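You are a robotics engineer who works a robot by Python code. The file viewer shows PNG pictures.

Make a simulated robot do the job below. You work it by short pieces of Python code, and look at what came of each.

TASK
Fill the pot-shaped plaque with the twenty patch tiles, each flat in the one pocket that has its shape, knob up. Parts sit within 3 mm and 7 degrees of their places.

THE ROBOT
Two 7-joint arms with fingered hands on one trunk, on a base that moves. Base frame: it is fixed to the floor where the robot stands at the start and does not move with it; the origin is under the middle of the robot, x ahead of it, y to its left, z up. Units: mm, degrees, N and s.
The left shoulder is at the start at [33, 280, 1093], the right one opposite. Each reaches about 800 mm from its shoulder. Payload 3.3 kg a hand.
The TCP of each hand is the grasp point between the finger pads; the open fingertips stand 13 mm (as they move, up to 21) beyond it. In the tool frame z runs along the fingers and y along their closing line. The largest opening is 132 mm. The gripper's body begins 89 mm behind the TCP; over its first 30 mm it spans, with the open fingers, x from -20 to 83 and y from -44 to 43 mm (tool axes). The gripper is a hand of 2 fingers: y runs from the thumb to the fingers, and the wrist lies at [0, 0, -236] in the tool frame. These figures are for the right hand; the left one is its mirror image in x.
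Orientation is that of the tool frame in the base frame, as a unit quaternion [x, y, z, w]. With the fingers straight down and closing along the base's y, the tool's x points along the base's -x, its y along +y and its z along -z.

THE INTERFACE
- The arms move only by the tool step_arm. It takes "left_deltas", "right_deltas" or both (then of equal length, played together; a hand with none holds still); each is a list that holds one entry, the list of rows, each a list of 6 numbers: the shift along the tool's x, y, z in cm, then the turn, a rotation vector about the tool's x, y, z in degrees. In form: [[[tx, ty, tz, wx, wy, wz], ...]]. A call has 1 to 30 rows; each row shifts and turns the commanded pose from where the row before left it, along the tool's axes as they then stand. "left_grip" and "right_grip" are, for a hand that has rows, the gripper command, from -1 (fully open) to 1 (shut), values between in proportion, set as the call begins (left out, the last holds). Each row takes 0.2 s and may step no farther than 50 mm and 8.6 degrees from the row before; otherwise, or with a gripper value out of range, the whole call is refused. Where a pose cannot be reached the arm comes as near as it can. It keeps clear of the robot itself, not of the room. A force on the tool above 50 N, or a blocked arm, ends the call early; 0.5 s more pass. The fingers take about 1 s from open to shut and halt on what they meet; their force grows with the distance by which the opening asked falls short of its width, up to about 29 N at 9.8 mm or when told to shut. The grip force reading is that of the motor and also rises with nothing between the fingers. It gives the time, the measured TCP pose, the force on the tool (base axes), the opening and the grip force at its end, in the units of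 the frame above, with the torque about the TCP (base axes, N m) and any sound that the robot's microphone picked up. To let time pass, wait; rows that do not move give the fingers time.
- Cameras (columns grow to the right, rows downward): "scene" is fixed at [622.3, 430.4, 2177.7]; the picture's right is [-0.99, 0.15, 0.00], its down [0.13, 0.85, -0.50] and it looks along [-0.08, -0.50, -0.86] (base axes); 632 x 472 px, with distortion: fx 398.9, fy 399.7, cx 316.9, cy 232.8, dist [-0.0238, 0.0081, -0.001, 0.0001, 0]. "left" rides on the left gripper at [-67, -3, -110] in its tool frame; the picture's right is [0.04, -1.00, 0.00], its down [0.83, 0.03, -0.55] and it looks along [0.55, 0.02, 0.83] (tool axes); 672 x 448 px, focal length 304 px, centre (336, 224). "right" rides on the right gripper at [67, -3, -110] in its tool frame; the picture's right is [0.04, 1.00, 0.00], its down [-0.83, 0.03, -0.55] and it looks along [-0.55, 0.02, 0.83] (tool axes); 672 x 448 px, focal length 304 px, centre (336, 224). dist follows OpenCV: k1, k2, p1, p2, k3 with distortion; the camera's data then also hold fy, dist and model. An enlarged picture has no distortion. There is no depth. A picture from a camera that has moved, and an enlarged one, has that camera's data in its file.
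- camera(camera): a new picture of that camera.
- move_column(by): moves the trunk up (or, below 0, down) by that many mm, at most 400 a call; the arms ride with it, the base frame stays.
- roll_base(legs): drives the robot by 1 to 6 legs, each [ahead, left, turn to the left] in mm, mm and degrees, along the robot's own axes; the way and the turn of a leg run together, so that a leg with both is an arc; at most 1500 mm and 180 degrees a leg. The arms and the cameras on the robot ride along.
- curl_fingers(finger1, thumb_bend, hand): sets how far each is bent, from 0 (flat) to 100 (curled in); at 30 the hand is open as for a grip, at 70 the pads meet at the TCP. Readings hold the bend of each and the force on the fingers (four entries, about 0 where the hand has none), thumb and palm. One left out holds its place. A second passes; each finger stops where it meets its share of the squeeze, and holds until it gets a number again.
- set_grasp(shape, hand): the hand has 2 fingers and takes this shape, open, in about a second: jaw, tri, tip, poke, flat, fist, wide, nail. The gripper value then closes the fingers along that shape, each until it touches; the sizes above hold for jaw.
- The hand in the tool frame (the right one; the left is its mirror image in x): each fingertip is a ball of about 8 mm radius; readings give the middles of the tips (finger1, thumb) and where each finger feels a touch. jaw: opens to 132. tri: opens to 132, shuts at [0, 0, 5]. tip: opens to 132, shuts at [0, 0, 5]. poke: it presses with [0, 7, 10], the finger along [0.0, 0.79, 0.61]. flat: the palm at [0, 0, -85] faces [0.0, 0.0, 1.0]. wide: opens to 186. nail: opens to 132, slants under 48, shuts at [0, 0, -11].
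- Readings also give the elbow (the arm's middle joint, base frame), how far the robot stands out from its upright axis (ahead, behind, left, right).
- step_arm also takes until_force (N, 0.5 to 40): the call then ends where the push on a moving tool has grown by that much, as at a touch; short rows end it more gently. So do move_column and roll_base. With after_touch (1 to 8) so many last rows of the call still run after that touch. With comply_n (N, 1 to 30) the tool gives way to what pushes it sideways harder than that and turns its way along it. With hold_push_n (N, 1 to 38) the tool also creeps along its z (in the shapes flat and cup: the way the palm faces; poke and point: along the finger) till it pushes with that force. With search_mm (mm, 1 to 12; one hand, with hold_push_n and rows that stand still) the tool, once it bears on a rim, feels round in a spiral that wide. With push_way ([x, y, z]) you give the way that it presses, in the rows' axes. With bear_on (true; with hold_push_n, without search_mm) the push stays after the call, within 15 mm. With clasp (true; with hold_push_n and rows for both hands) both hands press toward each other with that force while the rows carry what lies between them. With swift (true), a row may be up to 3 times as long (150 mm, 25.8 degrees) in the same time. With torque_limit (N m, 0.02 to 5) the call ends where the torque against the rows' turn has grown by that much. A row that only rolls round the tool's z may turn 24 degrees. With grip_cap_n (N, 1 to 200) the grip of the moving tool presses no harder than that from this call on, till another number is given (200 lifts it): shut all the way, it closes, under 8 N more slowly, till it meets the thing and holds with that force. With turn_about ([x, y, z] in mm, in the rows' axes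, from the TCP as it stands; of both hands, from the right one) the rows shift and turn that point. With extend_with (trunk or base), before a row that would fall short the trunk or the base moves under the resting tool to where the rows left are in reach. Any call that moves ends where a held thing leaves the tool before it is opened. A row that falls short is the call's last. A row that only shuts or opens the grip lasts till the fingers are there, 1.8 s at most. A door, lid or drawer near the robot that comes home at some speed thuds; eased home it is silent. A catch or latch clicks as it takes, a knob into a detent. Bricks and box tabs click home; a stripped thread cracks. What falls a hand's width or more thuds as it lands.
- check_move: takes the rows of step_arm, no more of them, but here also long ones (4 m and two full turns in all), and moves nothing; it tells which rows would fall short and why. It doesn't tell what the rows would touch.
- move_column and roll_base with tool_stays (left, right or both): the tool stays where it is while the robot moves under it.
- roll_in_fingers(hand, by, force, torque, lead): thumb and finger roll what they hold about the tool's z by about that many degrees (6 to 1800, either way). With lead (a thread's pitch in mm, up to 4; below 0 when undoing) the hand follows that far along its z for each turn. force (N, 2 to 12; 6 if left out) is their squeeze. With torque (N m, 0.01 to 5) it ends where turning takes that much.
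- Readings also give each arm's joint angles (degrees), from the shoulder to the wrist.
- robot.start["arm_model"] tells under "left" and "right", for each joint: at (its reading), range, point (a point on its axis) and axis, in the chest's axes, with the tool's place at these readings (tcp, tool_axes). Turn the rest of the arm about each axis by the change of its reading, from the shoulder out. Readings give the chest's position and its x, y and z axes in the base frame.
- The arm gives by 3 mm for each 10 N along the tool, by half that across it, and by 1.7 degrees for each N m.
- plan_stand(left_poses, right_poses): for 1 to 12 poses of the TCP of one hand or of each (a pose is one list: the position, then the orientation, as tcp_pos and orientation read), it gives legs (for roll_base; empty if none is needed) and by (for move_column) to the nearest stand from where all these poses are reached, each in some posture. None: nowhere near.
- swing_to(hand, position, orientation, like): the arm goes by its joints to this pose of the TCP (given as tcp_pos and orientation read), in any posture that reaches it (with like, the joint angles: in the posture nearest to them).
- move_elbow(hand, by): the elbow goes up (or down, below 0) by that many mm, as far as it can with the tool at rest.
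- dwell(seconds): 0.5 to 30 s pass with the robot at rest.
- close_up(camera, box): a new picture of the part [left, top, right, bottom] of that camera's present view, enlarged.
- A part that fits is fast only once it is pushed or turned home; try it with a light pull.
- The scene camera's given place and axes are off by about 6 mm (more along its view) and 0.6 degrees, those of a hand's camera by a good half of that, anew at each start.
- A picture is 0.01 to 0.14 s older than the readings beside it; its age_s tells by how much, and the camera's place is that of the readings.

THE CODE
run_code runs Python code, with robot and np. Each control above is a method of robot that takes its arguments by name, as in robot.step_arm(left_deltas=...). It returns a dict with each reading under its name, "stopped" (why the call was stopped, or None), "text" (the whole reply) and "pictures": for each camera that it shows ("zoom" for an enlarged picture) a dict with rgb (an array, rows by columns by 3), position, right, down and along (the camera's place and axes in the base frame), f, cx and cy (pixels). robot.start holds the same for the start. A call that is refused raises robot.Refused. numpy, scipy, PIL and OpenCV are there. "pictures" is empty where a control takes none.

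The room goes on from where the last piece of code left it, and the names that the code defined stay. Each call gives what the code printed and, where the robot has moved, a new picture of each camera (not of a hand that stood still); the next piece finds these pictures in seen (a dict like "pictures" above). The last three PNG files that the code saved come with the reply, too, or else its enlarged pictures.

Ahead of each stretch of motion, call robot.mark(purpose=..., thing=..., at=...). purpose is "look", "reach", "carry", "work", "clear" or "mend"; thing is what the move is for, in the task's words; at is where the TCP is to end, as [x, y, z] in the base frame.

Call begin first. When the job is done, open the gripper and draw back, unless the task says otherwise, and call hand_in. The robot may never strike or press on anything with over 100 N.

Request:
begin()

```text
The code runs in /workdir/runs/start0.
time_s: 0.0
left_tcp_pos: [378.7, 154.5, 1072.3]
left_orientation: [0.0, 1.0, 0.0, 0.0]
left_ft_force: [0.3, -0.6, 1.0]
left_torque: [-0.03, 0.0, 0.0]
left_opening: 132.0
left_grasp_force: 0.1
left_shape: jaw
left_bend: [30.0, 30.0]
left_finger forces: [0.0, 0.0, 0.0, 0.0, 0.0, 0.0]
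left_fingertips: [[-0.3, 73.8, 5.4], [-0.2, -74.8, 5.0]]
left_joint angles: [151.6, 6.1, -119.4, 81.4, -83.8, 59.2, -117.4]
left_elbow: [198.0, 288.2, 1333.6]
right_tcp_pos: [386.2, -138.2, 975.3]
right_orientation: [0.0, 1.0, 0.0, -0.001]
right_ft_force: [0.4, 0.0, -0.2]
right_torque: [0.0, 0.01, -0.02]
right_opening: 131.9
right_grasp_force: 0.1
right_shape: jaw
right_bend: [30.0, 30.0]
right_finger forces: [0.0, 0.1, 0.0, 0.1, 0.0, 0.1]
right_fingertips: [[0.1, 74.7, 5.1], [0.4, -74.4, 5.5]]
right_joint angles: [132.4, 11.9, -103.7, 92.7, -83.7, 37.4, 78.2]
right_elbow: [263.2, -312.4, 1270.2]
trunk travel left (down, up): [-375.0, 386.0]
robot x, y, heading: [3.0, -0.0, -0.4]
stands out: [470.0, 280.0, 356.0, 374.0]
chest position: [17.6, -0.3, 1092.9]
chest axes: [[0.9977, 0.0, -0.0673], [0.0, 1.0, 0.0001], [0.0673, -0.0001, 0.9977]]
at 0 s; pictures: scene, right, left
```

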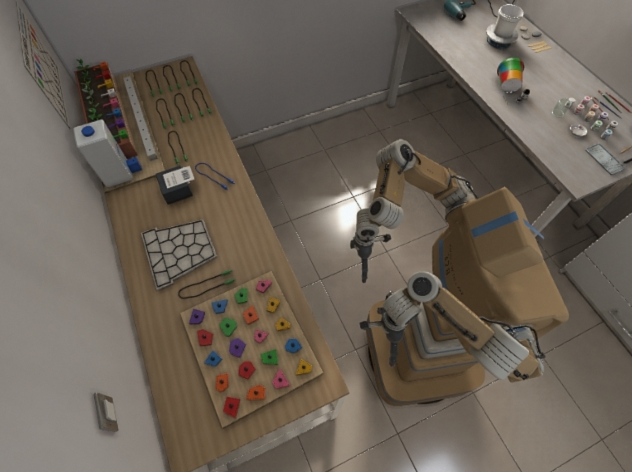

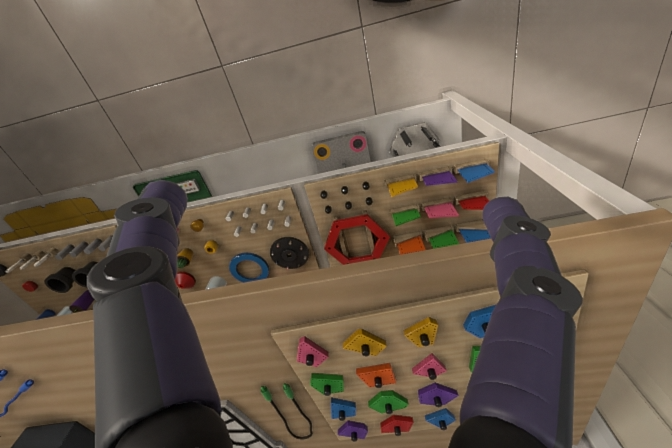

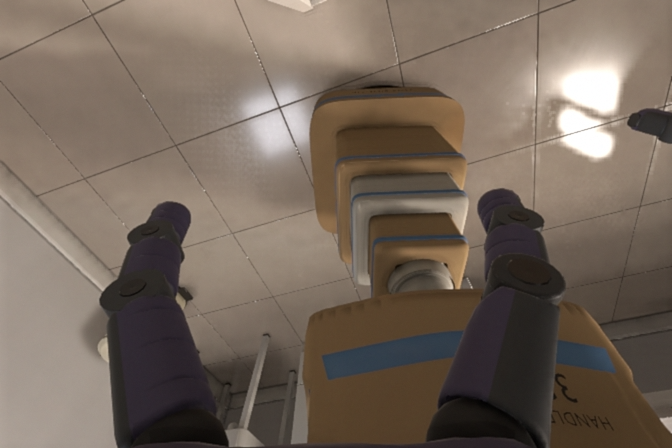

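```python
import json, numpy as np
from PIL import Image
print(robot.start.keys())
for k,v in robot.start.items():
    if k not in ('pictures','text'): print(k, v)
for k,v in robot.start['pictures'].items():
    print(k, {a:b for a,b in v.items() if a!='rgb'})
r=robot.close_up(camera='scene', box=[130,205,230,295])
z1=r['pictures']['zoom']; print({a:b for a,b in z1.items() if a!='rgb'}, z1['rgb'].shape)
r=robot.close_up(camera='scene', box=[170,265,335,435])
z2=r['pictures']['zoom']; print({a:b for a,b in z2.items() if a!='rgb'}, z2['rgb'].shape)
print(r['text'])
```

```text
dict_keys(['stopped', 'text', 'time_s', 'left_tcp_pos', 'left_orientation', 'left_ft_force', 'left_torque', 'left_opening', 'left_grasp_force', 'left_shape', 'left_bend', 'left_finger forces', 'left_fingertips', 'left_joint angles', 'left_elbow', 'right_tcp_pos', 'right_orientation', 'right_ft_force', 'right_torque', 'right_opening', 'right_grasp_force', 'right_shape', 'right_bend', 'right_finger forces', 'right_fingertips', 'right_joint angles', 'right_elbow', 'trunk travel left (down, up)', 'robot x, y, heading', 'stands out', 'chest position', 'chest axes', 'pictures', 'arm_model'])
stopped None
time_s 0.0
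left_tcp_pos [378.7, 154.5, 1072.3]
left_orientation [0.0, 1.0, 0.0, 0.0]
left_ft_force [0.3, -0.6, 1.0]
left_torque [-0.03, 0.0, 0.0]
left_opening 132.0
left_grasp_force 0.1
left_shape jaw
left_bend [30.0, 30.0]
left_finger forces [0.0, 0.0, 0.0, 0.0, 0.0, 0.0]
left_fingertips [[-0.3, 73.8, 5.4], [-0.2, -74.8, 5.0]]
left_joint angles [151.6, 6.1, -119.4, 81.4, -83.8, 59.2, -117.4]
left_elbow [198.0, 288.2, 1333.6]
right_tcp_pos [386.2, -138.2, 975.3]
right_orientation [0.0, 1.0, 0.0, -0.001]
right_ft_force [0.4, 0.0, -0.2]
right_torque [0.0, 0.01, -0.02]
right_opening 131.9
right_grasp_force 0.1
right_shape jaw
right_bend [30.0, 30.0]
right_finger forces [0.0, 0.1, 0.0, 0.1, 0.0, 0.1]
right_fingertips [[0.1, 74.7, 5.1], [0.4, -74.4, 5.5]]
right_joint angles [132.4, 11.9, -103.7, 92.7, -83.7, 37.4, 78.2]
right_elbow [263.2, -312.4, 1270.2]
trunk travel left (down, up) [-375.0, 386.0]
robot x, y, heading [3.0, -0.0, -0.4]
stands out [470.0, 280.0, 356.0, 374.0]
chest position [17.6, -0.3, 1092.9]
chest axes [[0.9977, 0.0, -0.0673], [0.0, 1.0, 0.0001], [0.0673, -0.0001, 0.9977]]
arm_model {'left': {'at': [151.55, 6.13, -119.4, 81.38, -83.79, 59.16, -117.36], 'range': [[-66.0, 170.0], [-23.0, 147.0], [-147.0, 147.0], [2.0, 144.0], [-84.0, 84.0], [-115.0, 115.0], [-172.0, 172.0]], 'point': [[15.7, 214.2, 0.7], [15.7, 280.3, 0.7], [56.8, 289.6, 77.3], [166.2, 286.9, 251.6], [284.5, 127.1, 273.3], [340.9, 155.0, 241.0], [344.8, 155.0, 186.1]], 'axis': [[0.0, -1.0, 0.0001], [-0.8811, 0.0, 0.473], [-0.4703, -0.1068, -0.876], [0.7428, 0.488, -0.4583], [-0.3936, -0.2354, -0.8886], [-0.458, 0.8883, -0.0325], [-0.0707, 0.0, 0.9975]], 'slides': [False, False, False, False, False, False, False], 'tcp': [357.7, 155.0, 5.2], 'tool_axes': [[-0.9975, 0.0005, -0.0707], [0.0005, 1.0, 0.0001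], [0.0707, 0.0, -0.9975]]}, 'right': {'at': [132.43, 11.89, -103.67, 92.65, -83.71, 37.41, 78.22], 'range': [[-66.0, 170.0], [-23.0, 147.0], [-147.0, 147.0], [2.0, 144.0], [-84.0, 84.0], [-115.0, 115.0], [-172.0, 172.0]], 'point': [[15.7, -214.1, 0.8], [15.7, -280.2, 0.8], [78.6, -298.1, 58.7], [234.0, -313.2, 192.7], [309.0, -127.8, 197.8], [354.9, -136.7, 144.7], [358.7, -136.7, 89.8]], 'axis': [[0.0, -1.0, 0.0001], [0.6775, 0.0, -0.7355], [0.7197, -0.206, 0.663], [-0.6225, 0.2314, 0.7477], [0.7332, -0.1618, 0.6605], [0.2039, 0.9789, 0.0134], [0.0699, -0.0009, -0.9976]], 'slides': [False, False, False, False, False, False, False], 'tcp': [371.4, -136.9, -91.1], 'tool_axes': [[-0.9976, 0.0003, -0.0699], [0.0003, 1.0, -0.0009], [0.0699, -0.0009, -0.9976]]}}
scene {'position': array([ 622.3,  430.4, 2177.7]), 'right': array([-0.9887,  0.1501,  0.    ]), 'down': array([ 0.1296,  0.8538, -0.5042]), 'along': array([-0.0757, -0.4985, -0.8636]), 'f': 398.9, 'cx': 316.9, 'cy': 232.8, 'fy': 399.7, 'dist': array([-0.0238,  0.0081, -0.001 ,  0.0001,  0.    ]), 'model': 'radial', 'age_s': 0.03}
right {'position': array([ 319.8, -137.2, 1084.2]), 'right': array([-0.041 ,  0.9992,  0.    ]), 'down': array([0.8333, 0.0342, 0.5518]), 'along': array([ 0.5514,  0.0226, -0.834 ]), 'f': 304.5, 'cx': 336.0, 'cy': 224.0, 'age_s': 0.05}
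left {'position': array([ 445.9,  151.9, 1181.4]), 'right': array([-4.27e-02, -9.99e-01,  7.00e-04]), 'down': array([-0.8322,  0.0359,  0.5533]), 'along': array([-0.5528,  0.0231, -0.833 ]), 'f': 304.5, 'cx': 336.0, 'cy': 224.0, 'age_s': 0.035}
{'position': array([ 622.3,  430.4, 2177.7]), 'right': array([-0.9887,  0.1501,  0.    ]), 'down': array([ 0.1296,  0.8538, -0.5042]), 'along': array([-0.0757, -0.4985, -0.8636]), 'f': 2086.1, 'cx': 1035.0, 'cy': 145.2, 'age_s': 0.03} (472, 632, 3)
{'position': array([ 622.3,  430.4, 2177.7]), 'right': array([-0.9887,  0.1501,  0.    ]), 'down': array([ 0.1296,  0.8538, -0.5042]), 'along': array([-0.0757, -0.4985, -0.8636]), 'f': 1097.6, 'cx': 494.9, 'cy': -88.7, 'age_s': 0.03} (472, 632, 3)
2.75 times; it has an f, cx and cy of its own
at 0 s; pictures: 002_zoom.png, 003_zoom.png
```

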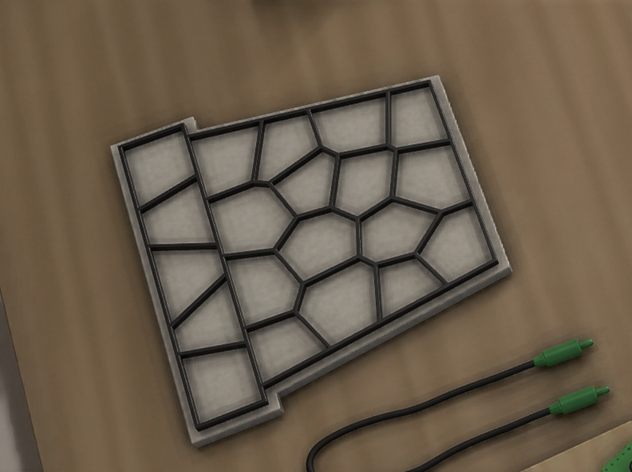

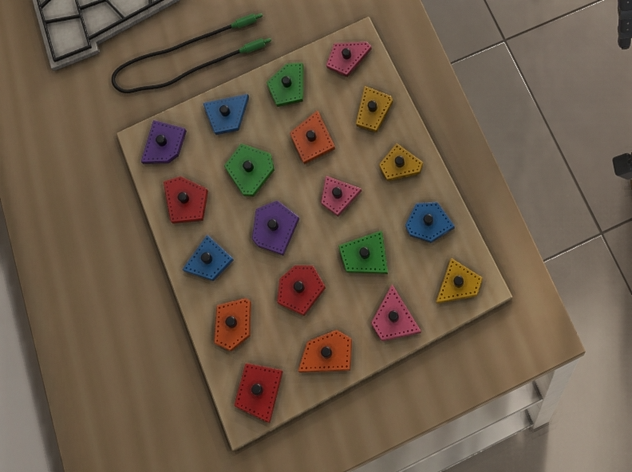

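```python
import cv2, pickle, os
from scipy.spatial.transform import Rotation as Rot
def ray(p,u,v):
    x=(u-p['cx'])/p['f']; y=(v-p['cy'])/p.get('fy',p['f'])
    if 'dist' in p and p.get('dist') is not None:
        K=np.array([[p['f'],0,p['cx']],[0,p['fy'],p['cy']],[0,0,1]])
        x,y=cv2.undistortPoints(np.array([[[u,v]]],float),K,np.array(p['dist']))[0,0]
    d=np.array(p['right'])*x+np.array(p['down'])*y+np.array(p['along'])
    return np.array(p['position'],float), d/np.linalg.norm(d)
def onz(p,u,v,z):
    o,d=ray(p,u,v); return o+d*(z-o[2])/d[2]
def proj(p,X):
    X=np.atleast_2d(np.array(X,float))-p['position']
    a=X@p['along']; x=X@p['right']/a; y=X@p['down']/a
    if p.get('dist') is not None:
        k1,k2,p1,p2,k3=p['dist']; r2=x*x+y*y; g=1+k1*r2+k2*r2*r2+k3*r2**3
        x,y=x*g+2*p1*x*y+p2*(r2+2*x*x), y*g+p1*(r2+2*y*y)+2*p2*x*y
    return np.stack([x*p['f']+p['cx'], y*p.get('fy',p['f'])+p['cy']],-1)
def tri(rs):
    A=np.zeros((3,3));b=np.zeros(3)
    for o,d in rs:
        M=np.eye(3)-np.outer(d,d);A+=M;b+=M@o
    X=np.linalg.solve(A,b)
    return X,[float(np.linalg.norm(np.cross(X-o,d))) for o,d in rs]
r=robot.close_up(camera='right', box=[260,270,500,448]); zr=r['pictures']['zoom']
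print({a:b for a,b in zr.items() if a!='rgb'}, zr['rgb'].shape)
r=robot.close_up(camera='scene', box=[60,120,380,472]); zs=r['pictures']['zoom']
print({a:b for a,b in zs.items() if a!='rgb'}, zs['rgb'].shape)
print(os.getcwd(), os.listdir('.'))
```

```text
{'position': array([ 319.8, -137.2, 1084.2]), 'right': array([-0.041 ,  0.9992,  0.    ]), 'down': array([0.8333, 0.0342, 0.5518]), 'along': array([ 0.5514,  0.0226, -0.834 ]), 'f': 766.3, 'cx': 225.3, 'cy': -115.8, 'age_s': 0.05} (448, 672, 3)
{'position': array([ 622.3,  430.4, 2177.7]), 'right': array([-0.9887,  0.1501,  0.    ]), 'down': array([ 0.1296,  0.8538, -0.5042]), 'along': array([-0.0757, -0.4985, -0.8636]), 'f': 529.1, 'cx': 436.8, 'cy': 150.4, 'age_s': 0.03} (472, 632, 3)
/workdir/runs/start0 ['now.json', '.link', '.new', '.mark', '.shown', 'printed.txt', 'pics']
at 0 s; pictures: 004_zoom.png, 005_zoom.png
```

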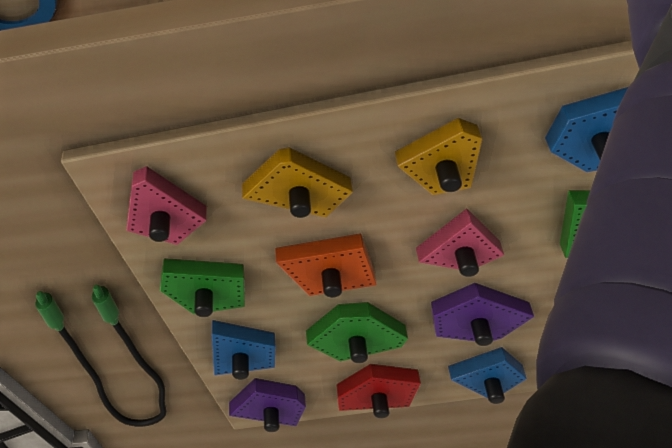

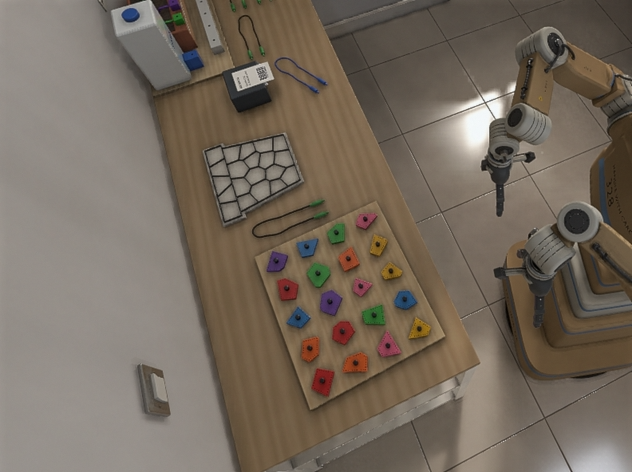

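```python
S={(0,0):(161,141),(0,1):(225,111),(0,2):(286,82),(0,3):(346,54),(1,0):(183,198),(1,1):(248,166),(1,2):(311,136),(1,3):(372,106),(2,0):(206,258),(2,1):(272,225),(2,2):(337,193),(2,3):(399,162),(3,0):(231,322),(3,1):(299,286),(3,2):(364,253),(3,3):(428,219),(4,0):(257,390),(4,1):(326,353),(4,2):(393,317),(4,3):(458,282)}
R={(0,3):(158,233),(1,3):(300,208),(2,3):(450,182),(0,2):(204,309),(1,2):(332,289),(2,2):(468,268),(0,1):(240,371),(1,1):(359,355),(2,1):(483,338),(0,0):(271,425),(1,0):(381,410),(2,0):(495,396)}
np.set_printoptions(precision=1,suppress=True,linewidth=160)
for k in R:
    print(k,*tri([ray(z2,*S[k]),ray(zr,*R[k])]))
print('board corner',*tri([ray(z2,369,16),ray(zr,62,160)]))
print('board corner',*tri([ray(z2,117,132),ray(zr,233,430)]))
```

```text
(0, 3) [ 731.3 -160.3  828.3] [1.4826040461597274, 1.4826040461597756]
(1, 3) [703.4 -82.  829.3] [2.3630072708820404, 2.3630072708821412]
(2, 3) [676.6  -3.6 829.6] [2.302918048968778, 2.3029180489686447]
(0, 2) [ 811.7 -132.1  829.1] [1.8220883537904053, 1.8220883537903854]
(1, 2) [784.  -54.2 829.7] [1.7887884232301934, 1.7887884232302196]
(2, 2) [756.7  23.8 830.4] [1.876509718176451, 1.8765097181762411]
(0, 1) [ 891.5 -104.8  828.9] [1.3385134604489024, 1.3385134604489908]
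(1, 1) [864.4 -26.8 830.1] [2.0673557152956734, 2.067355715295711]
(2, 1) [838.1  51.2 830.3] [2.0024846197500143, 2.0024846197501756]
(0, 0) [972.8 -77.1 829.4] [1.0104514347425382, 1.010451434742629]
(1, 0) [945.5   1.1 829.4] [1.6366441417729993, 1.6366441417731754]
(2, 0) [918.5  78.5 830.2] [1.700321124945538, 1.700321124945305]
board corner [ 697.  -218.4  807.4] [3.5838158328995307, 3.5838158328998104]
board corner [1033.6 -103.6  810.2] [2.2129480461708275, 2.2129480461708404]
at 0 s; pictures: none, as the robot has not moved
```

```python
def zoom(cam,box):
    return robot.close_up(camera=cam, box=[float(b) for b in box])['pictures']['zoom']
TH=np.radians(19.0)
U=np.array([np.cos(TH),np.sin(TH),0]); V=np.array([-np.sin(TH),np.cos(TH),0])
def uv(X): X=np.array(X); return np.stack([X[...,0]*U[0]+X[...,1]*U[1], X[...,0]*V[0]+X[...,1]*V[1]],-1)
def xyz(u,v,z): return U*u+V*v+np.array([0,0,z])
def rect(p,u0,u1,v0,v1,z,s=3):
    # top view: up = +u, left = +v
    H=int((u1-u0)*s);W=int((v1-v0)*s)
    uu=u1-(np.arange(H)+.5)/s; vv=v1-(np.arange(W)+.5)/s
    X=uu[:,None,None]*U+vv[None,:,None]*V+np.array([0,0,z])
    q=proj(p,X.reshape(-1,3)).reshape(H,W,2).astype(np.float32)
    im=cv2.remap(p['rgb'],q[...,0],q[...,1],cv2.INTER_CUBIC)
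    m=(q[...,0]>1)&(q[...,1]>1)&(q[...,0]<p['rgb'].shape[1]-2)&(q[...,1]<p['rgb'].shape[0]-2)
    return im,m
zooms=[]
for cx,cy in [(220,310),(275,305),(240,355),(290,350),(245,395),(290,385)]:
    zooms.append(zoom('scene',[cx-52.6,cy-39.3,cx+52.6,cy+39.3]))
zp=zoom('scene',[180-52.6,255-39.3,180+52.6,255+39.3])
for pt in [(110,146),(437,76),(511,268),(194,447)]:
    X=onz(z1,*pt,805);print(X,uv(X))
for k in [(0,0),(0,3),(4,0),(4,3)]:
    X=onz(z2,*S[k],829);print(k,X,uv(X))
```

```text
[1198.8 -467.   805. ] [ 981.4 -831.9]
[ 952.  -493.3  805. ] [ 739.6 -776.3]
[ 899.3 -316.3  805. ] [ 747.3 -591.9]
[1123.  -207.9  805. ] [ 994.2 -562.2]
(0, 0) [973.3 -78.2 829. ] [ 894.8 -390.8]
(0, 3) [ 731.6 -161.6  829. ] [ 639.1 -391. ]
(4, 0) [865.2 232.9 829. ] [893.9 -61.5]
(4, 3) [624.  149.7 829. ] [638.7 -61.6]
at 0 s; pictures: 010_zoom.png, 011_zoom.png, 012_zoom.png
```

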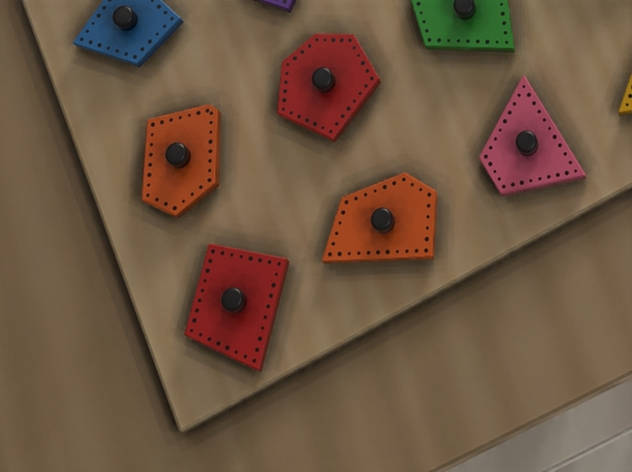

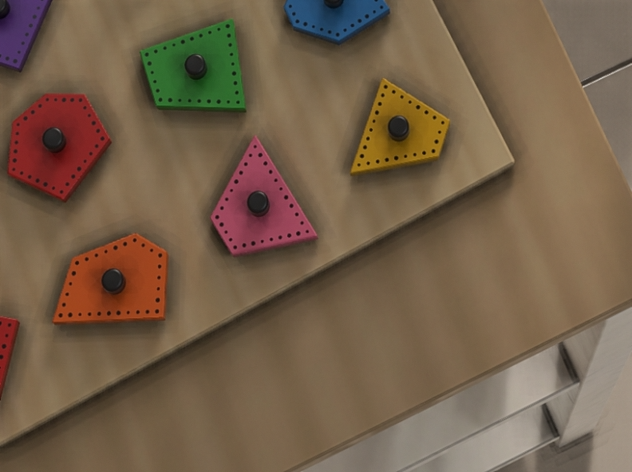

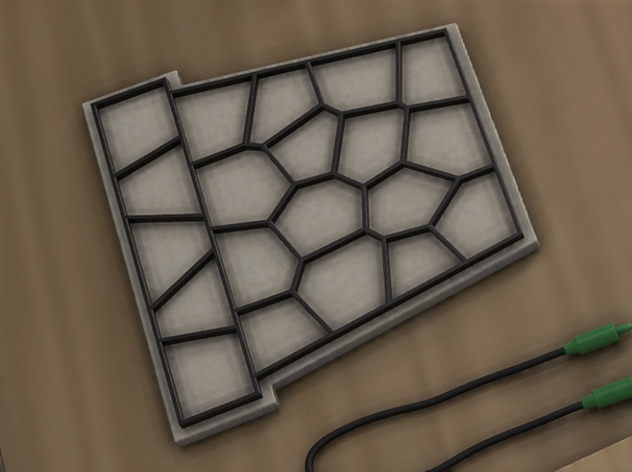

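```python
def mosaic(ps,u0,u1,v0,v1,z,s):
    acc=None
    for p in ps:
        im,m=rect(p,u0,u1,v0,v1,z,s)
        w=cv2.distanceTransform(m.astype(np.uint8),cv2.DIST_L2,3)
        w=np.minimum(w,30)[...,None]
        if acc is None: acc=im*w; W=w.copy()
        else: acc+=im*w; W+=w
    return (acc/np.maximum(W,1e-6)).astype(np.uint8)
TB=(590,945,-440,-10)
mt=mosaic(zooms,*TB,814,3)
Image.fromarray(mt).save('tiles_top.png')
PB=(715,1015,-850,-540)
mp,_=rect(zp,*PB,808,3)
Image.fromarray(mp).save('plaque_top.png')
```

```text
at 0 s; pictures: tiles_top.png, plaque_top.png
```

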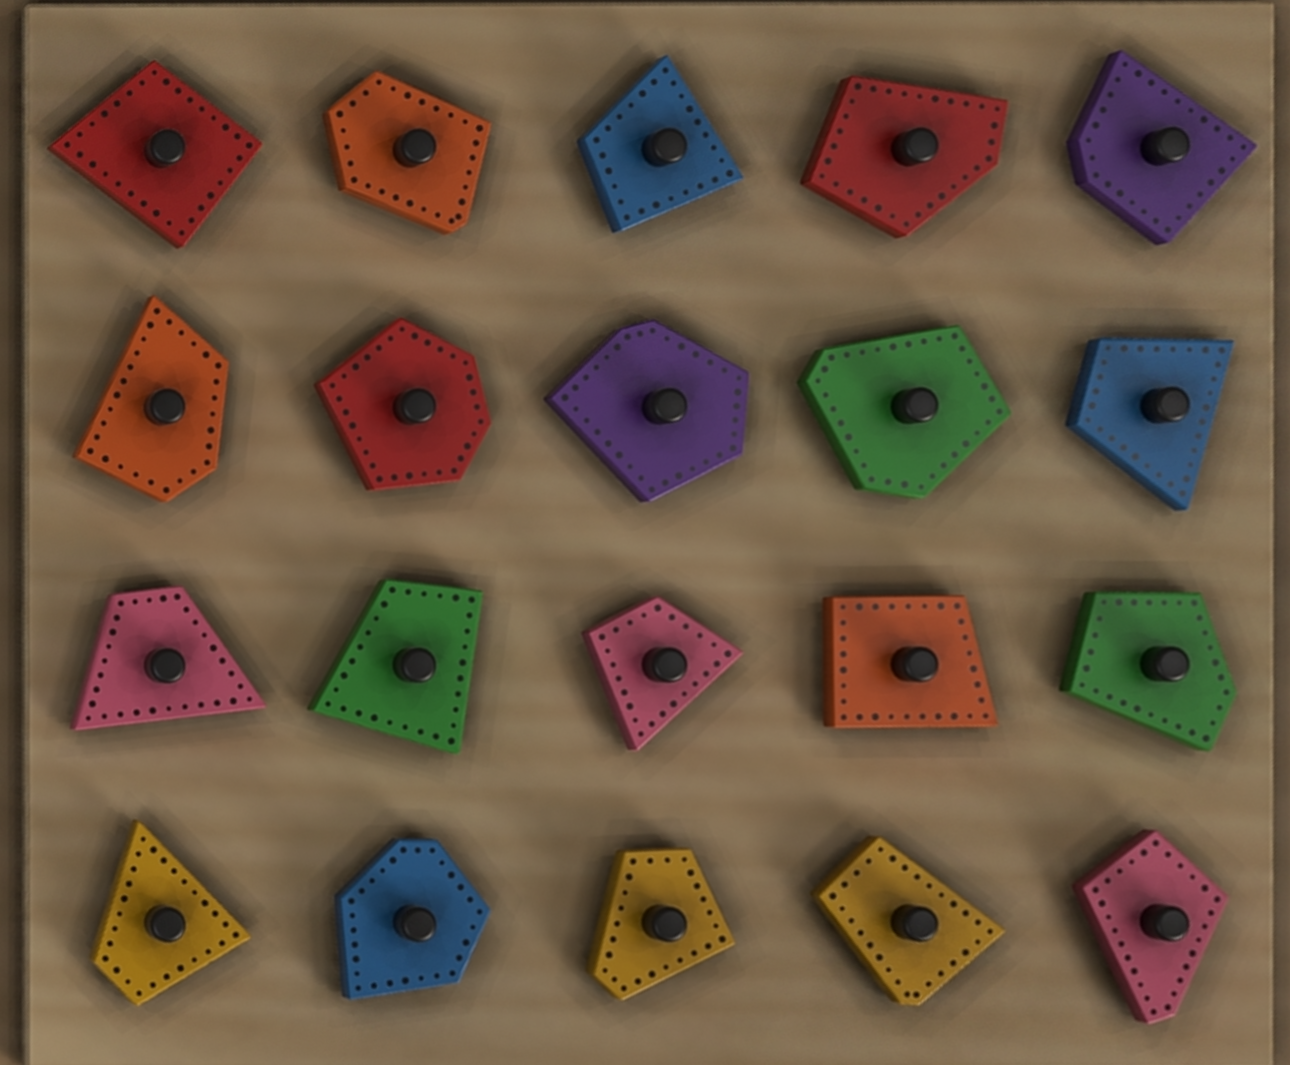

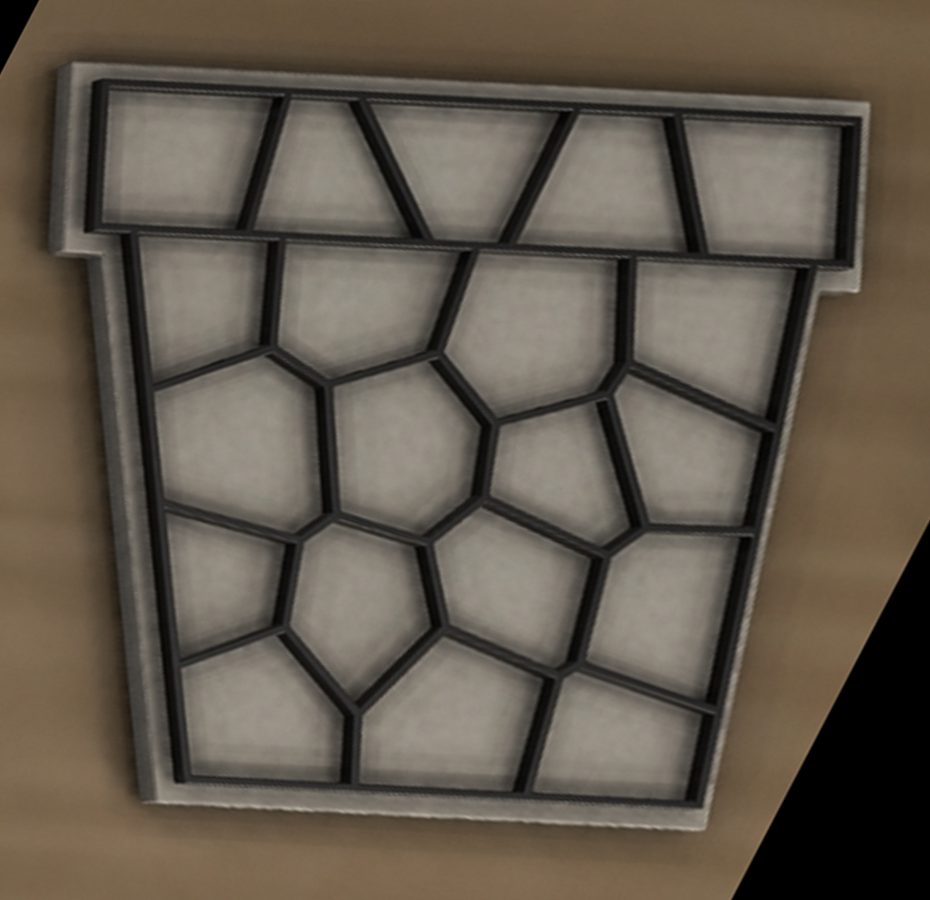

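```python
Tpx={(4,0):[(155,61),(261,144),(182,247),(52,147)],
(3,0):[(379,72),(491,124),(467,224),(453,233),(344,189),(329,114)],
(2,0):[(668,56),(743,177),(620,231),(585,142)],
(1,0):[(855,77),(1007,100),(997,163),(906,237),(810,183)],
(0,0):[(1123,51),(1256,146),(1167,243),(1084,183),(1076,146)],
(4,1):[(154,296),(228,363),(217,468),(165,501),(77,456)],
(3,1):[(403,319),(474,356),(491,421),(461,479),(372,489),(319,385)],
(2,1):[(624,329),(655,321),(749,373),(742,453),(649,501),(551,399)],
(1,1):[(827,350),(960,326),(1011,412),(925,497),(864,488),(806,382)],
(0,1):[(1100,340),(1233,341),(1187,509),(1076,425)],
(4,2):[(113,595),(182,587),(266,708),(76,729)],
(3,2):[(387,580),(483,591),(459,753),(313,709)],
(2,2):[(659,597),(742,653),(637,749),(589,634)],
(1,2):[(833,597),(965,596),(997,725),(833,726)],
(0,2):[(1094,593),(1201,593),(1237,692),(1213,750),(1070,690)],
(4,3):[(139,821),(250,938),(139,1005),(95,960)],
(3,3):[(402,839),(436,840),(490,910),(458,981),(349,997),(340,902)],
(2,3):[(624,852),(691,850),(734,943),(624,998),(595,972)],
(1,3):[(880,837),(1004,931),(919,1005),(906,1003),(823,893)],
(0,3):[(1156,830),(1228,896),(1175,1016),(1153,1022),(1082,888)]}
COL={(4,0):'red',(3,0):'orange',(2,0):'blue',(1,0):'red',(0,0):'purple',(4,1):'orange',(3,1):'red',(2,1):'purple',(1,1):'green',(0,1):'blue',(4,2):'pink',(3,2):'green',(2,2):'pink',(1,2):'orange',(0,2):'green',(4,3):'yellow',(3,3):'blue',(2,3):'yellow',(1,3):'yellow',(0,3):'pink'}
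N=dict(TL=(99,83),TR=(855,121),BR=(849,266),BL=(92,229),a0=(286,93),a1=(246,236),b0=(360,97),b1=(428,245),c0=(576,108),c1=(510,249),d0=(677,113),d1=(704,259),
L0=(131,231),L1=(183,779),R0=(812,264),R1=(700,805),e=(279,238),f=(473,248),g=(631,255),
A=(146,388),B=(273,348),C=(328,384),D=(439,353),E=(494,422),F=(608,395),G=(629,366),H=(777,429),I=(157,504),J=(297,542),K=(335,517),L=(428,543),M=(486,500),N=(606,555),O=(642,528),P=(756,532),Q=(172,665),R=(284,628),S=(357,711),T=(444,629),U=(557,676),V=(581,664),W=(719,711),X=(353,787),Y=(527,796))
PK=['TL a0 a1 BL','a0 b0 b1 a1','b0 c0 c1 b1','c0 d0 d1 c1','d0 TR BR d1',
'L0 e B A','e f D C B','f g G F E D','g R0 H G',
'A B C K J I','C D E M L K','E F O N M','G H P O F',
'I J R Q','J K L T S R','L M N V U T','N O P W V',
'Q R S X L1','S T U Y X','U V W R1 Y']
PK=[p.split() for p in PK]
def px2w(pts,B,z,s=3):
    pts=np.array(pts,float); return np.array([xyz(B[1]-(y+.5)/s,B[3]-(x+.5)/s,z)[:2] for x,y in pts])
def area(P): return .5*np.sum(P[:,0]*np.roll(P[:,1],-1)-np.roll(P[:,0],-1)*P[:,1])
def cent(P):
    c=P[:,0]*np.roll(P[:,1],-1)-np.roll(P[:,0],-1)*P[:,1]
    return ((P+np.roll(P,-1,0))*c[:,None]).sum(0)/(3*c.sum())
def ccw(P): return P if area(P)>0 else P[::-1].copy()
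TP={k:ccw(px2w(v,TB,814)) for k,v in Tpx.items()}
NW={k:px2w([v],PB,808)[0] for k,v in N.items()}
PP=[ccw(np.array([NW[n] for n in p])) for p in PK]
ANG=np.radians(np.arange(0,360,1.0))
def radial(P,c):
    d=np.stack([np.cos(ANG),np.sin(ANG)],1)
    e=np.roll(P,-1,0)-P; n=np.stack([e[:,1],-e[:,0]],1); n/=np.linalg.norm(n,axis=1)[:,None]
    h=((P-c)*n).sum(1); dn=d@n.T
    return np.where(dn>1e-6,h/np.maximum(dn,1e-6),1e9).min(1)
def inset(P,d):
    e=np.roll(P,-1,0)-P; n=np.stack([e[:,1],-e[:,0]],1); n/=np.linalg.norm(n,axis=1)[:,None]
    h=(P*n).sum(1)-d
    return np.array([np.linalg.solve(np.array([n[i-1],n[i]]),[h[i-1],h[i]]) for i in range(len(P))])
from scipy.optimize import linear_sum_assignment, least_squares
keys=list(TP)
for d in (2,2.5,3):
    C=np.zeros((20,20));A_=np.zeros((20,20))
    for i,k in enumerate(keys):
        rt=radial(TP[k],cent(TP[k]))
        for j in range(20):
            Q=inset(PP[j],d); rp=radial(Q,cent(Q))
            e=[np.sqrt(np.mean((np.roll(rt,a)-rp)**2)) for a in range(360)]
            C[i,j]=min(e);A_[i,j]=(np.argmin(e)+180)%360-180
    ri,ci=linear_sum_assignment(C); print(d,C[ri,ci].mean())
    if d==2.5:
        MATCH={keys[i]:(j,A_[i,j]) for i,j in zip(ri,ci)}
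        for i,j in zip(ri,ci): print(keys[i],COL[keys[i]],j,A_[i,j],'%.2f'%C[i,j],'next %.2f'%np.sort(C[i])[1], uv(np.r_[cent(TP[keys[i]]),0]), uv(np.r_[cent(PP[j]),0]))
p=robot.start['pictures']['scene']
for pt in [(349,393),(290,270),(235,150),(190,55)]:
    print('edge',uv(onz(p,*pt,798)))
for pt in [(365,310),(385,403),(440,400),(484,385)]:
    print('base',onz(p,*pt,150))
```

```text
2 0.7759204580157266
2.5 0.42910464388026337
(4, 0) red 0 -146.0 0.76 next 1.74 [894.4 -63.8] [ 962.2 -600.5]
(3, 0) orange 15 0.0 0.21 next 2.42 [ 894.3 -146.8] [ 819.1 -712.4]
(2, 0) blue 5 153.0 0.32 next 1.96 [ 894.7 -229.6] [ 914.8 -607.8]
(1, 0) red 18 -175.0 0.78 next 2.36 [ 894.8 -312.9] [ 774.  -691.7]
(0, 0) purple 16 -66.0 0.38 next 1.04 [ 894.9 -395.4] [ 811.3 -763.8]
(4, 1) orange 6 -67.0 0.48 next 2.53 [808.4 -64. ] [ 913.6 -661.3]
(3, 1) red 10 -23.0 0.55 next 2.48 [ 808.8 -146.8] [ 865.3 -676.4]
(2, 1) purple 7 -137.0 0.58 next 2.19 [ 809.1 -229.9] [ 905.2 -720.1]
(1, 1) green 9 154.0 0.54 next 2.49 [ 809.1 -312.7] [ 866.4 -622.1]
(0, 1) blue 3 -78.0 0.21 next 1.76 [ 809.5 -395.4] [ 951.6 -745.4]
(4, 2) pink 2 171.0 0.33 next 2.01 [723.3 -63.9] [ 960.2 -696.3]
(3, 2) green 8 96.0 0.26 next 1.94 [ 723.4 -146.8] [ 905.5 -779.6]
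(2, 2) pink 13 -127.0 0.47 next 2.46 [ 723.6 -229.6] [ 820.7 -613.9]
(1, 2) orange 4 177.0 0.25 next 1.11 [ 723.7 -312.6] [ 952.4 -797.2]
(0, 2) green 17 20.0 0.30 next 2.32 [ 723.9 -395.8] [ 776. -628.]
(4, 3) yellow 1 -137.0 0.35 next 2.26 [637.  -63.9] [ 955.5 -650.5]
(3, 3) blue 14 36.0 0.50 next 2.51 [ 637.7 -146.9] [ 813.3 -660.8]
(2, 3) yellow 11 78.0 0.29 next 2.28 [ 637.9 -229.7] [ 857.  -728.8]
(1, 3) yellow 19 -146.0 0.61 next 2.99 [ 637.8 -313.1] [ 767.4 -747.5]
(0, 3) pink 12 -141.0 0.42 next 2.30 [ 638.3 -395.8] [ 862.6 -770.2]
3 0.6142368368025151
edge [542.1  73.7]
edge [ 521.2 -411.9]
edge [  483.6 -1069.4]
edge [  448.7 -1821.6]
base [ 263.6 -234.5  150. ]
base [265.7 229.5 150. ]
base [  3.8 256.9 150. ]
base [-227.8  224.7  150. ]
at 0 s; pictures: none, as the robot has not moved
```

```python
def Rdown(yaw):  # yaw 0: tool x along -x
    return Rot.from_euler('z',yaw,degrees=True)*Rot.from_quat([0,1,0,0])
def pose(p,yaw): return [float(x) for x in p]+[float(x) for x in Rdown(yaw).as_quat()]
TC={k:cent(TP[k]) for k in keys}; PC=[cent(P) for P in PP]
def ps(**kw):
    try:
        r=robot.plan_stand(**kw); print(r['text']); return r
    except Exception as e: print('ref',e)
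r=ps(right_poses=[pose([*PC[j],825],0) for j in (0,4,17,19)]); print(r.keys())
r=ps(left_poses=[pose([*PC[j],825],0) for j in (0,4,17,19)])
r=ps(left_poses=[pose([*TC[k],825],0) for k in [(0,0),(0,3),(4,0),(4,3)]])
r=ps(right_poses=[pose([*TC[k],825],0) for k in [(0,0),(0,3),(4,0),(4,3)]])
r=ps(right_poses=[pose([*TC[k],825],0) for k in [(0,0),(0,3),(4,0),(4,3)]]+[pose([*PC[j],825],0) for j in (0,4,17,19)])
r=ps(left_poses=[pose([*TC[k],825],0) for k in [(0,0),(0,3),(4,0),(4,3)]]+[pose([*PC[j],825],0) for j in (0,4,17,19)])
r=ps(left_poses=[pose([*TC[k],825],0) for k in [(0,0),(0,3),(4,0),(4,3)]],right_poses=[pose([*PC[j],825],0) for j in (0,4,17,19)])
r=ps(right_poses=[pose([*TC[k],825],0) for k in [(0,0),(0,3)]]+[pose([*PC[j],825],0) for j in (0,4,17,19)])
```

```text
legs: [[375.0, -450.0, 0.0], [0.0, 0.0, 90.0]]
by: 0.0
dict_keys(['stopped', 'text', 'legs', 'by', 'pictures'])
legs: [[375.0, -450.0, 0.0], [0.0, 0.0, -60.0]]
by: -100.0
legs: [[300.0, -225.0, 0.0], [0.0, 0.0, -60.0]]
by: 100.0
legs: [[225.0, 75.0, 0.0], [0.0, 0.0, 60.0]]
by: 0.0
legs: None
by: None
legs: None
by: None
legs: None
by: None
legs: [[375.0, -450.0, 0.0], [0.0, 0.0, 90.0]]
by: 0.0
at 0 s; pictures: scene
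```

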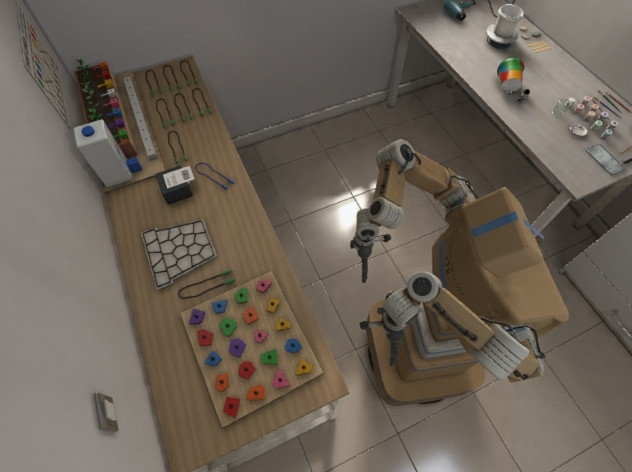

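```python
AM=robot.start['arm_model']
def fk(side,q):
    m=AM[side]; Rm=np.eye(3); t=np.zeros(3); pts=[];axs=[]
    for i in range(7):
        a=np.array(m['axis'][i]);a=a/np.linalg.norm(a);p=np.array(m['point'][i])
        pts.append(Rm@p+t);axs.append(Rm@a)
        Ri=Rot.from_rotvec(a*np.radians(q[i]-m['at'][i])).as_matrix()
        t=t+Rm@(p-Ri@p); Rm=Rm@Ri
    return Rm@np.array(m['tcp'])+t, Rm@np.array(m['tool_axes']).T, np.array(pts), np.array(axs)
for s in ('left','right'):
    p,Rm,pts,axs=fk(s,[0,0,0,0,0,0,0]); print(s,p);print(np.round(Rm,2));print(pts);print(np.round(axs*10,1))
    for e in (2,10,20,30,40,60):
        p,Rm,pts,axs=fk(s,[0,0,0,e,0,0,0]); print(e,np.linalg.norm(pts[5]-pts[1]))
a=zoom('scene',[345,270,515,420]); b=zoom('scene',[220,340,400,472]); c=zoom('left',[270,60,510,300])
```

```text
left [  18.8  280.  -795.7]
[[-0.  1.  0.]
 [ 1.  0. -0.]
 [-0.  0. -1.]]
[[  15.7  214.2    0.7]
 [  15.7  280.3    0.7]
 [  16.1  280.2  -86.7]
 [  45.1  280.1 -290.5]
 [  17.7  280.2 -488.6]
 [  17.9  280.2 -559.3]
 [  18.1  280.1 -614.4]]
[[  0. -10.   0.]
 [ 10.  -0.   0.]
 [ -0.   0.  10.]
 [  0. -10.   0.]
 [ 10.   0.   0.]
 [  0. -10.   0.]
 [ -0.   0.  10.]]
2 560.9139580694671
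10 562.8161462640824
20 561.344286684366
30 555.607131921741
40 545.6485614589258
60 513.4036920315356
right [  18.7 -280.2 -795.5]
[[ 0.  1.  0.]
 [ 1.  0. -0.]
 [-0.  0. -1.]]
[[  15.7 -214.1    0.8]
 [  15.7 -280.2    0.8]
 [  16.  -280.1  -86.5]
 [  45.1 -280.1 -290.2]
 [  17.5 -280.1 -488.4]
 [  17.7 -280.1 -559.1]
 [  18.  -280.1 -614.1]]
[[  0. -10.   0.]
 [-10.   0.  -0.]
 [  0.  -0. -10.]
 [  0. -10.   0.]
 [-10.  -0.  -0.]
 [  0. -10.   0.]
 [  0.  -0. -10.]]
2 560.8368424703008
10 562.7419074532543
20 561.2740381413387
30 555.5412820524224
40 545.5874810821161
60 513.3530815674006
at 0 s; pictures: 022_zoom.png, 023_zoom.png, 024_zoom.png
```

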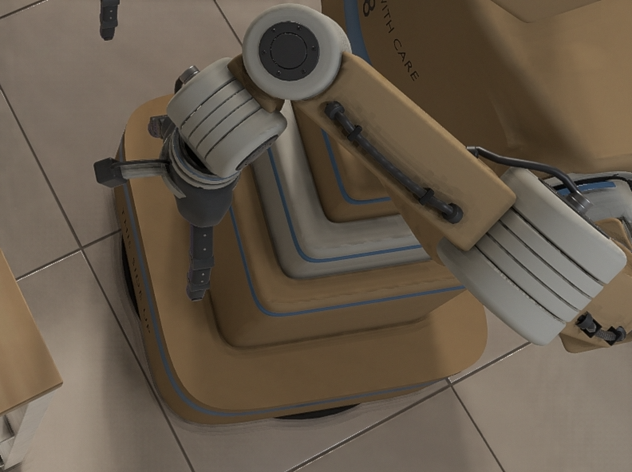

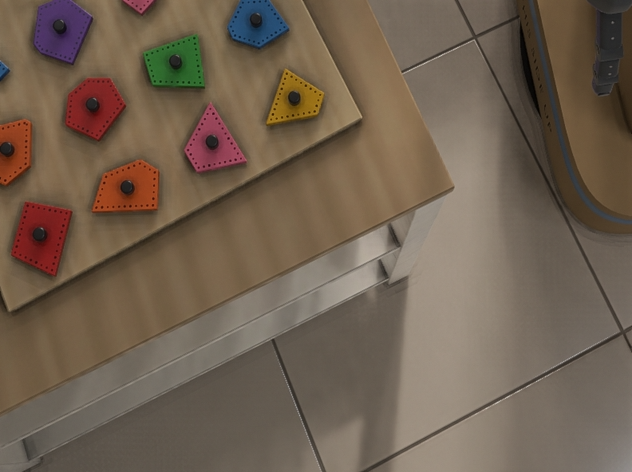

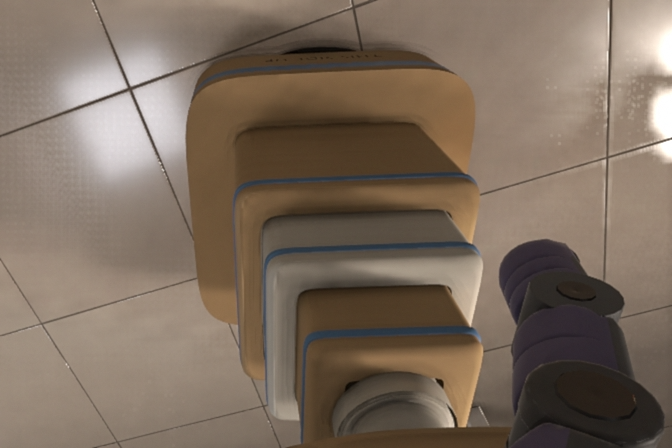

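```python
T2=np.radians(16.1); U2=np.array([np.cos(T2),np.sin(T2),0]); V2=np.array([-np.sin(T2),np.cos(T2),0])
def uv2(X): X=np.array(X); return np.stack([X[...,0]*U2[0]+X[...,1]*U2[1], X[...,0]*V2[0]+X[...,1]*V2[1]],-1)
print('leg foot',uv2(onz(b,408,277,0)),uv2(onz(b,390,286,0)))
pr=robot.start['pictures']['right']; psn=robot.start['pictures']['scene']; pl=robot.start['pictures']['left']
X,e=tri([ray(b,454,187),ray(pr,662,210)]);print('table corner',X,e,uv2(X))
print('leg foot r',uv2(onz(pr,452,91,0)),uv2(onz(pr,443,94,0)))
for z in (100,150,200): print('low shelf',z,uv2(onz(pr,447,99,z)),uv2(onz(pr,0,208,z)))
for z in (400,450,500): print('mid shelf',z,uv2(onz(pr,500,138,z)),uv2(onz(pr,0,238,z)))
print('top edge',uv2(onz(pr,662,210,797)),uv2(onz(pr,0,326,797)))
for z in (150,200,250):
    print(z,'front',onz(a,130,215,z),onz(c,330,68,z),'left',onz(a,320,398,z),onz(c,187,140,z),'right',onz(c,475,130,z))
print('wheel',onz(a,127,280,60),onz(a,322,419,60),onz(c,320,47,60))
def ik(side,p,Rt,q0,it=100):
    rg=np.array(AM[side]['range']); q=np.array(q0,float)
    for _ in range(it):
        t,Rm,pts,axs=fk(side,q)
        e=np.r_[(p-t),200*Rot.from_matrix(Rt@Rm.T).as_rotvec()]
        if np.linalg.norm(e)<.3: break
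        J=np.vstack([np.cross(axs,t-pts).T,200*axs.T])
        act=np.ones(7,bool)
        for _2 in range(4):
            Ja=J*act
            dq=np.degrees(Ja.T@np.linalg.solve(Ja@Ja.T+25*np.eye(6),e))
            bad=((q<=rg[:,0]+1e-6)&(dq<0))|((q>=rg[:,1]-1e-6)&(dq>0))
            if not (bad&act).any(): break
            act&=~bad
        dq*=min(1,15/max(abs(dq).max(),1e-9))
        q=np.clip(q+dq,rg[:,0],rg[:,1])
    return q,np.linalg.norm(e)
for k in keys: print(k,uv2(TC[k]),MATCH[k],uv2(PC[MATCH[k][0]]))
```

```text
leg foot [545.1  99. ] [573.5  98.7]
table corner [484.5 243.3 784.1] [0.8943889100433585, 0.8943889100433385] [532.9  99.5]
leg foot r [544.3 107.7] [546.7  78.3]
low shelf 100 [538.5  61.9] [  532.9 -1580.7]
low shelf 150 [524.8  47.5] [  519.5 -1511.6]
low shelf 200 [511.1  33.2] [  506.1 -1442.5]
mid shelf 400 [570.1  89.1] [  532.4 -1246.2]
mid shelf 450 [548.1  66.5] [  513.1 -1171.2]
mid shelf 500 [526.1  43.9] [  493.9 -1096.3]
top edge [521.   86.3] [ 510.4 -782.1]
150 front [264.7 -78.6 150. ] [241.2  -1.7 150. ] left [ 39.4 238.2 150. ] [128.6 252.8 150. ] right [ 124.4 -268.7  150. ]
200 front [273.5 -66.  200. ] [251.1   5.7 200. ] left [ 53.8 242.9 200. ] [144.  247.9 200. ] right [ 140.  -248.3  200. ]
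250 front [282.3 -53.5 250. ] [261.   13.2 250. ] left [ 68.2 247.7 250. ] [159.4 243.  250. ] right [ 155.6 -227.9  250. ]
wheel [277.4   4.2  60. ] [ 19.5 260.   60. ] [260.1   4.8  60. ]
(4, 0) [896.5 -18.5] (np.int64(0), np.float64(-146.0)) [ 991.3 -551.1]
(3, 0) [ 900.6 -101.3] (np.int64(15), np.float64(0.0)) [ 854.1 -670.1]
(2, 0) [ 905.1 -184.1] (np.int64(5), np.float64(153.0)) [ 944.3 -560.8]
(1, 0) [ 909.5 -267.2] (np.int64(18), np.float64(-175.0)) [ 808.  -651.7]
(0, 0) [ 913.8 -349.6] (np.int64(16), np.float64(-66.0)) [ 848.9 -721.8]
(4, 1) [810.6 -23. ] (np.int64(6), np.float64(-67.0)) [ 945.9 -614.2]
(3, 1) [ 815.2 -105.7] (np.int64(10), np.float64(-23.0)) [ 898.4 -631.7]
(2, 1) [ 819.7 -188.6] (np.int64(7), np.float64(-137.0)) [ 940.5 -673.4]
(1, 1) [ 823.9 -271.4] (np.int64(9), np.float64(154.0)) [ 896.7 -577.5]
(0, 1) [ 828.4 -353.9] (np.int64(3), np.float64(-78.0)) [ 988.1 -696.3]
(4, 2) [725.6 -27.2] (np.int64(2), np.float64(171.0)) [ 994.2 -646.8]
(3, 2) [ 729.9 -110. ] (np.int64(8), np.float64(96.0)) [ 943.8 -732.8]
(2, 2) [ 734.3 -192.7] (np.int64(13), np.float64(-127.0)) [ 850.7 -571.6]
(1, 2) [ 738.6 -275.6] (np.int64(4), np.float64(177.0)) [ 991.5 -748. ]
(0, 2) [ 743.  -358.7] (np.int64(17), np.float64(20.0)) [ 806.7 -587.9]
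(4, 3) [639.4 -31.6] (np.int64(1), np.float64(-137.0)) [ 987.2 -601.3]
(3, 3) [ 644.3 -114.4] (np.int64(14), np.float64(36.0)) [ 845.7 -618.8]
(2, 3) [ 648.7 -197.1] (np.int64(11), np.float64(78.0)) [ 892.8 -684.5]
(1, 3) [ 652.8 -280.4] (np.int64(19), np.float64(-146.0)) [ 804.2 -707.7]
(0, 3) [ 657.5 -363. ] (np.int64(12), np.float64(-141.0)) [ 900.4 -725.6]
at 0 s; pictures: none, as the robot has not moved
```

```python
import time
# fast batched FK in chest frame (first 6 joints decide TCP position and tool z)
def rodr(a,th):
    K=np.array([[0,-a[2],a[1]],[a[2],0,-a[0]],[-a[1],a[0],0]])
    return np.eye(3)+np.sin(th)[:,None,None]*K+(1-np.cos(th))[:,None,None]*(K@K)
def fkb(side,Q):
    m=AM[side]; n=len(Q); Rm=np.tile(np.eye(3),(n,1,1)); t=np.zeros((n,3)); pts=[];axs=[]
    for i in range(7):
        a=np.array(m['axis'][i]);a=a/np.linalg.norm(a);p=np.array(m['point'][i])
        pts.append(Rm@p+t);axs.append(Rm@a)
        Ri=rodr(a,np.radians(Q[:,i]-m['at'][i]))
        t=t+np.einsum('nij,nj->ni',Rm,p-Ri@p); Rm=Rm@Ri
    return Rm@np.array(m['tcp'])+t, Rm@np.array(m['tool_axes']).T, np.stack(pts,1), np.stack(axs,1)
def ikb(side,P,Zd,Q,it=60,center=0.0):
    rg=np.array(AM[side]['range']); Q=Q.copy()
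    for k in range(it):
        t,Rm,pts,axs=fkb(side,Q)
        z=Rm[:,:,2]
        e=np.concatenate([P-t,200*(Zd-z)],1)
        J=np.concatenate([np.cross(axs,t[:,None]-pts),200*np.cross(axs,z[:,None])],2).transpose(0,2,1)[:,:,:6]
        H=J.transpose(0,2,1)@J+30*np.eye(6)
        dq=np.degrees(np.linalg.solve(H,(J.transpose(0,2,1)@e[...,None]))[...,0])
        dq*=np.minimum(1,20/np.maximum(abs(dq).max(1),1e-9))[:,None]
        Q[:,:6]=np.clip(Q[:,:6]+dq,rg[:6,0],rg[:6,1])
    t,Rm,pts,axs=fkb(side,Q)
    err=np.linalg.norm(np.concatenate([P-t,200*(Zd-Rm[:,:,2])],1),axis=1)
    marg=np.minimum(Q[:,:6]-rg[:6,0],rg[:6,1]-Q[:,:6]).min(1)
    return Q,err,marg,pts
CH=np.array(robot.start['chest axes']); CP=np.array(robot.start['chest position'])
rng=np.random.default_rng(0)
def best(side,Pb,dz,fam,n=60):
    # Pb: target in robot's own floor frame
    P=CH@(np.array(Pb)-CP-[0,0,dz]); Zd=CH@np.array([0,0,-1.])
    rg=np.array(AM[side]['range']); Q=rng.uniform(rg[:,0],rg[:,1],(n,7))
    if fam=='B': Q[:,1]=rng.uniform(95,145,n); Q[:,0]=rng.uniform(-60,90,n)
    else: Q[:,1]=rng.uniform(0,85,n)
    Q,err,marg,pts=ikb(side,np.tile(P,(n,1)),np.tile(Zd,(n,1)),Q,40)
    ok=(err<1)&((Q[:,1]>90) if fam=='B' else (Q[:,1]<90))
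    if not ok.any(): return -1,None
    i=np.argmax(np.where(ok,marg,-9)); return marg[i],Q[i]
t0=time.time()
for dz in (0,100):
  for fam in 'AB':
    print('dz',dz,fam,' cols ahead of shoulder -400..500')
    for s in (130,220,300,390,475):
        print(s,[int(best('right',[33+x,-280-s,830],dz,fam)[0]) for x in range(-400,501,100)])
print(time.time()-t0)
```

```text
dz 0 A  cols ahead of shoulder -400..500
130 [-1, -1, -1, -1, -1, -1, 2, 10, 12, 6]
220 [-1, -1, 1, 3, -1, 3, 17, 15, 19, 14]
300 [-1, -1, 0, 17, 18, 21, 31, 25, 18, -1]
390 [-1, -1, -1, 12, 24, 25, 32, 25, 16, -1]
475 [-1, -1, 2, 0, 10, 25, 27, 16, -1, -1]
dz 0 B  cols ahead of shoulder -400..500
130 [9, 8, 0, -1, -1, -1, 2, 20, 6, -1]
220 [6, 0, 1, 3, -1, 3, 16, 22, 11, -1]
300 [3, 3, 5, 20, 7, 19, 21, 25, 8, -1]
390 [11, 7, 12, 25, 16, 23, 28, 22, -1, -1]
475 [-1, 14, 24, 26, 28, 31, 29, -1, -1, -1]
dz 100 A  cols ahead of shoulder -400..500
130 [-1, -1, 1, -1, -1, -1, 7, 14, 17, 21]
220 [-1, -1, 7, 10, 5, 10, 22, 22, 22, 20]
300 [5, 0, 11, 28, 24, 28, 24, 19, 16, -1]
390 [-1, 9, 8, 27, 32, 30, 24, 20, -1, -1]
475 [-1, -1, 18, 16, 26, 23, 23, -1, -1, -1]
dz 100 B  cols ahead of shoulder -400..500
130 [13, 12, 9, -1, -1, -1, 10, 13, 2, -1]
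220 [16, 15, 9, 10, 5, 10, 23, 17, 2, -1]
300 [11, 12, 14, 27, 22, 28, 33, 17, -1, -1]
390 [-1, 11, 13, 37, 28, 35, 35, 5, -1, -1]
475 [-1, -1, 18, 27, 39, 44, 6, -1, -1, -1]
16.531121969223022
at 0 s; pictures: none, as the robot has not moved
```

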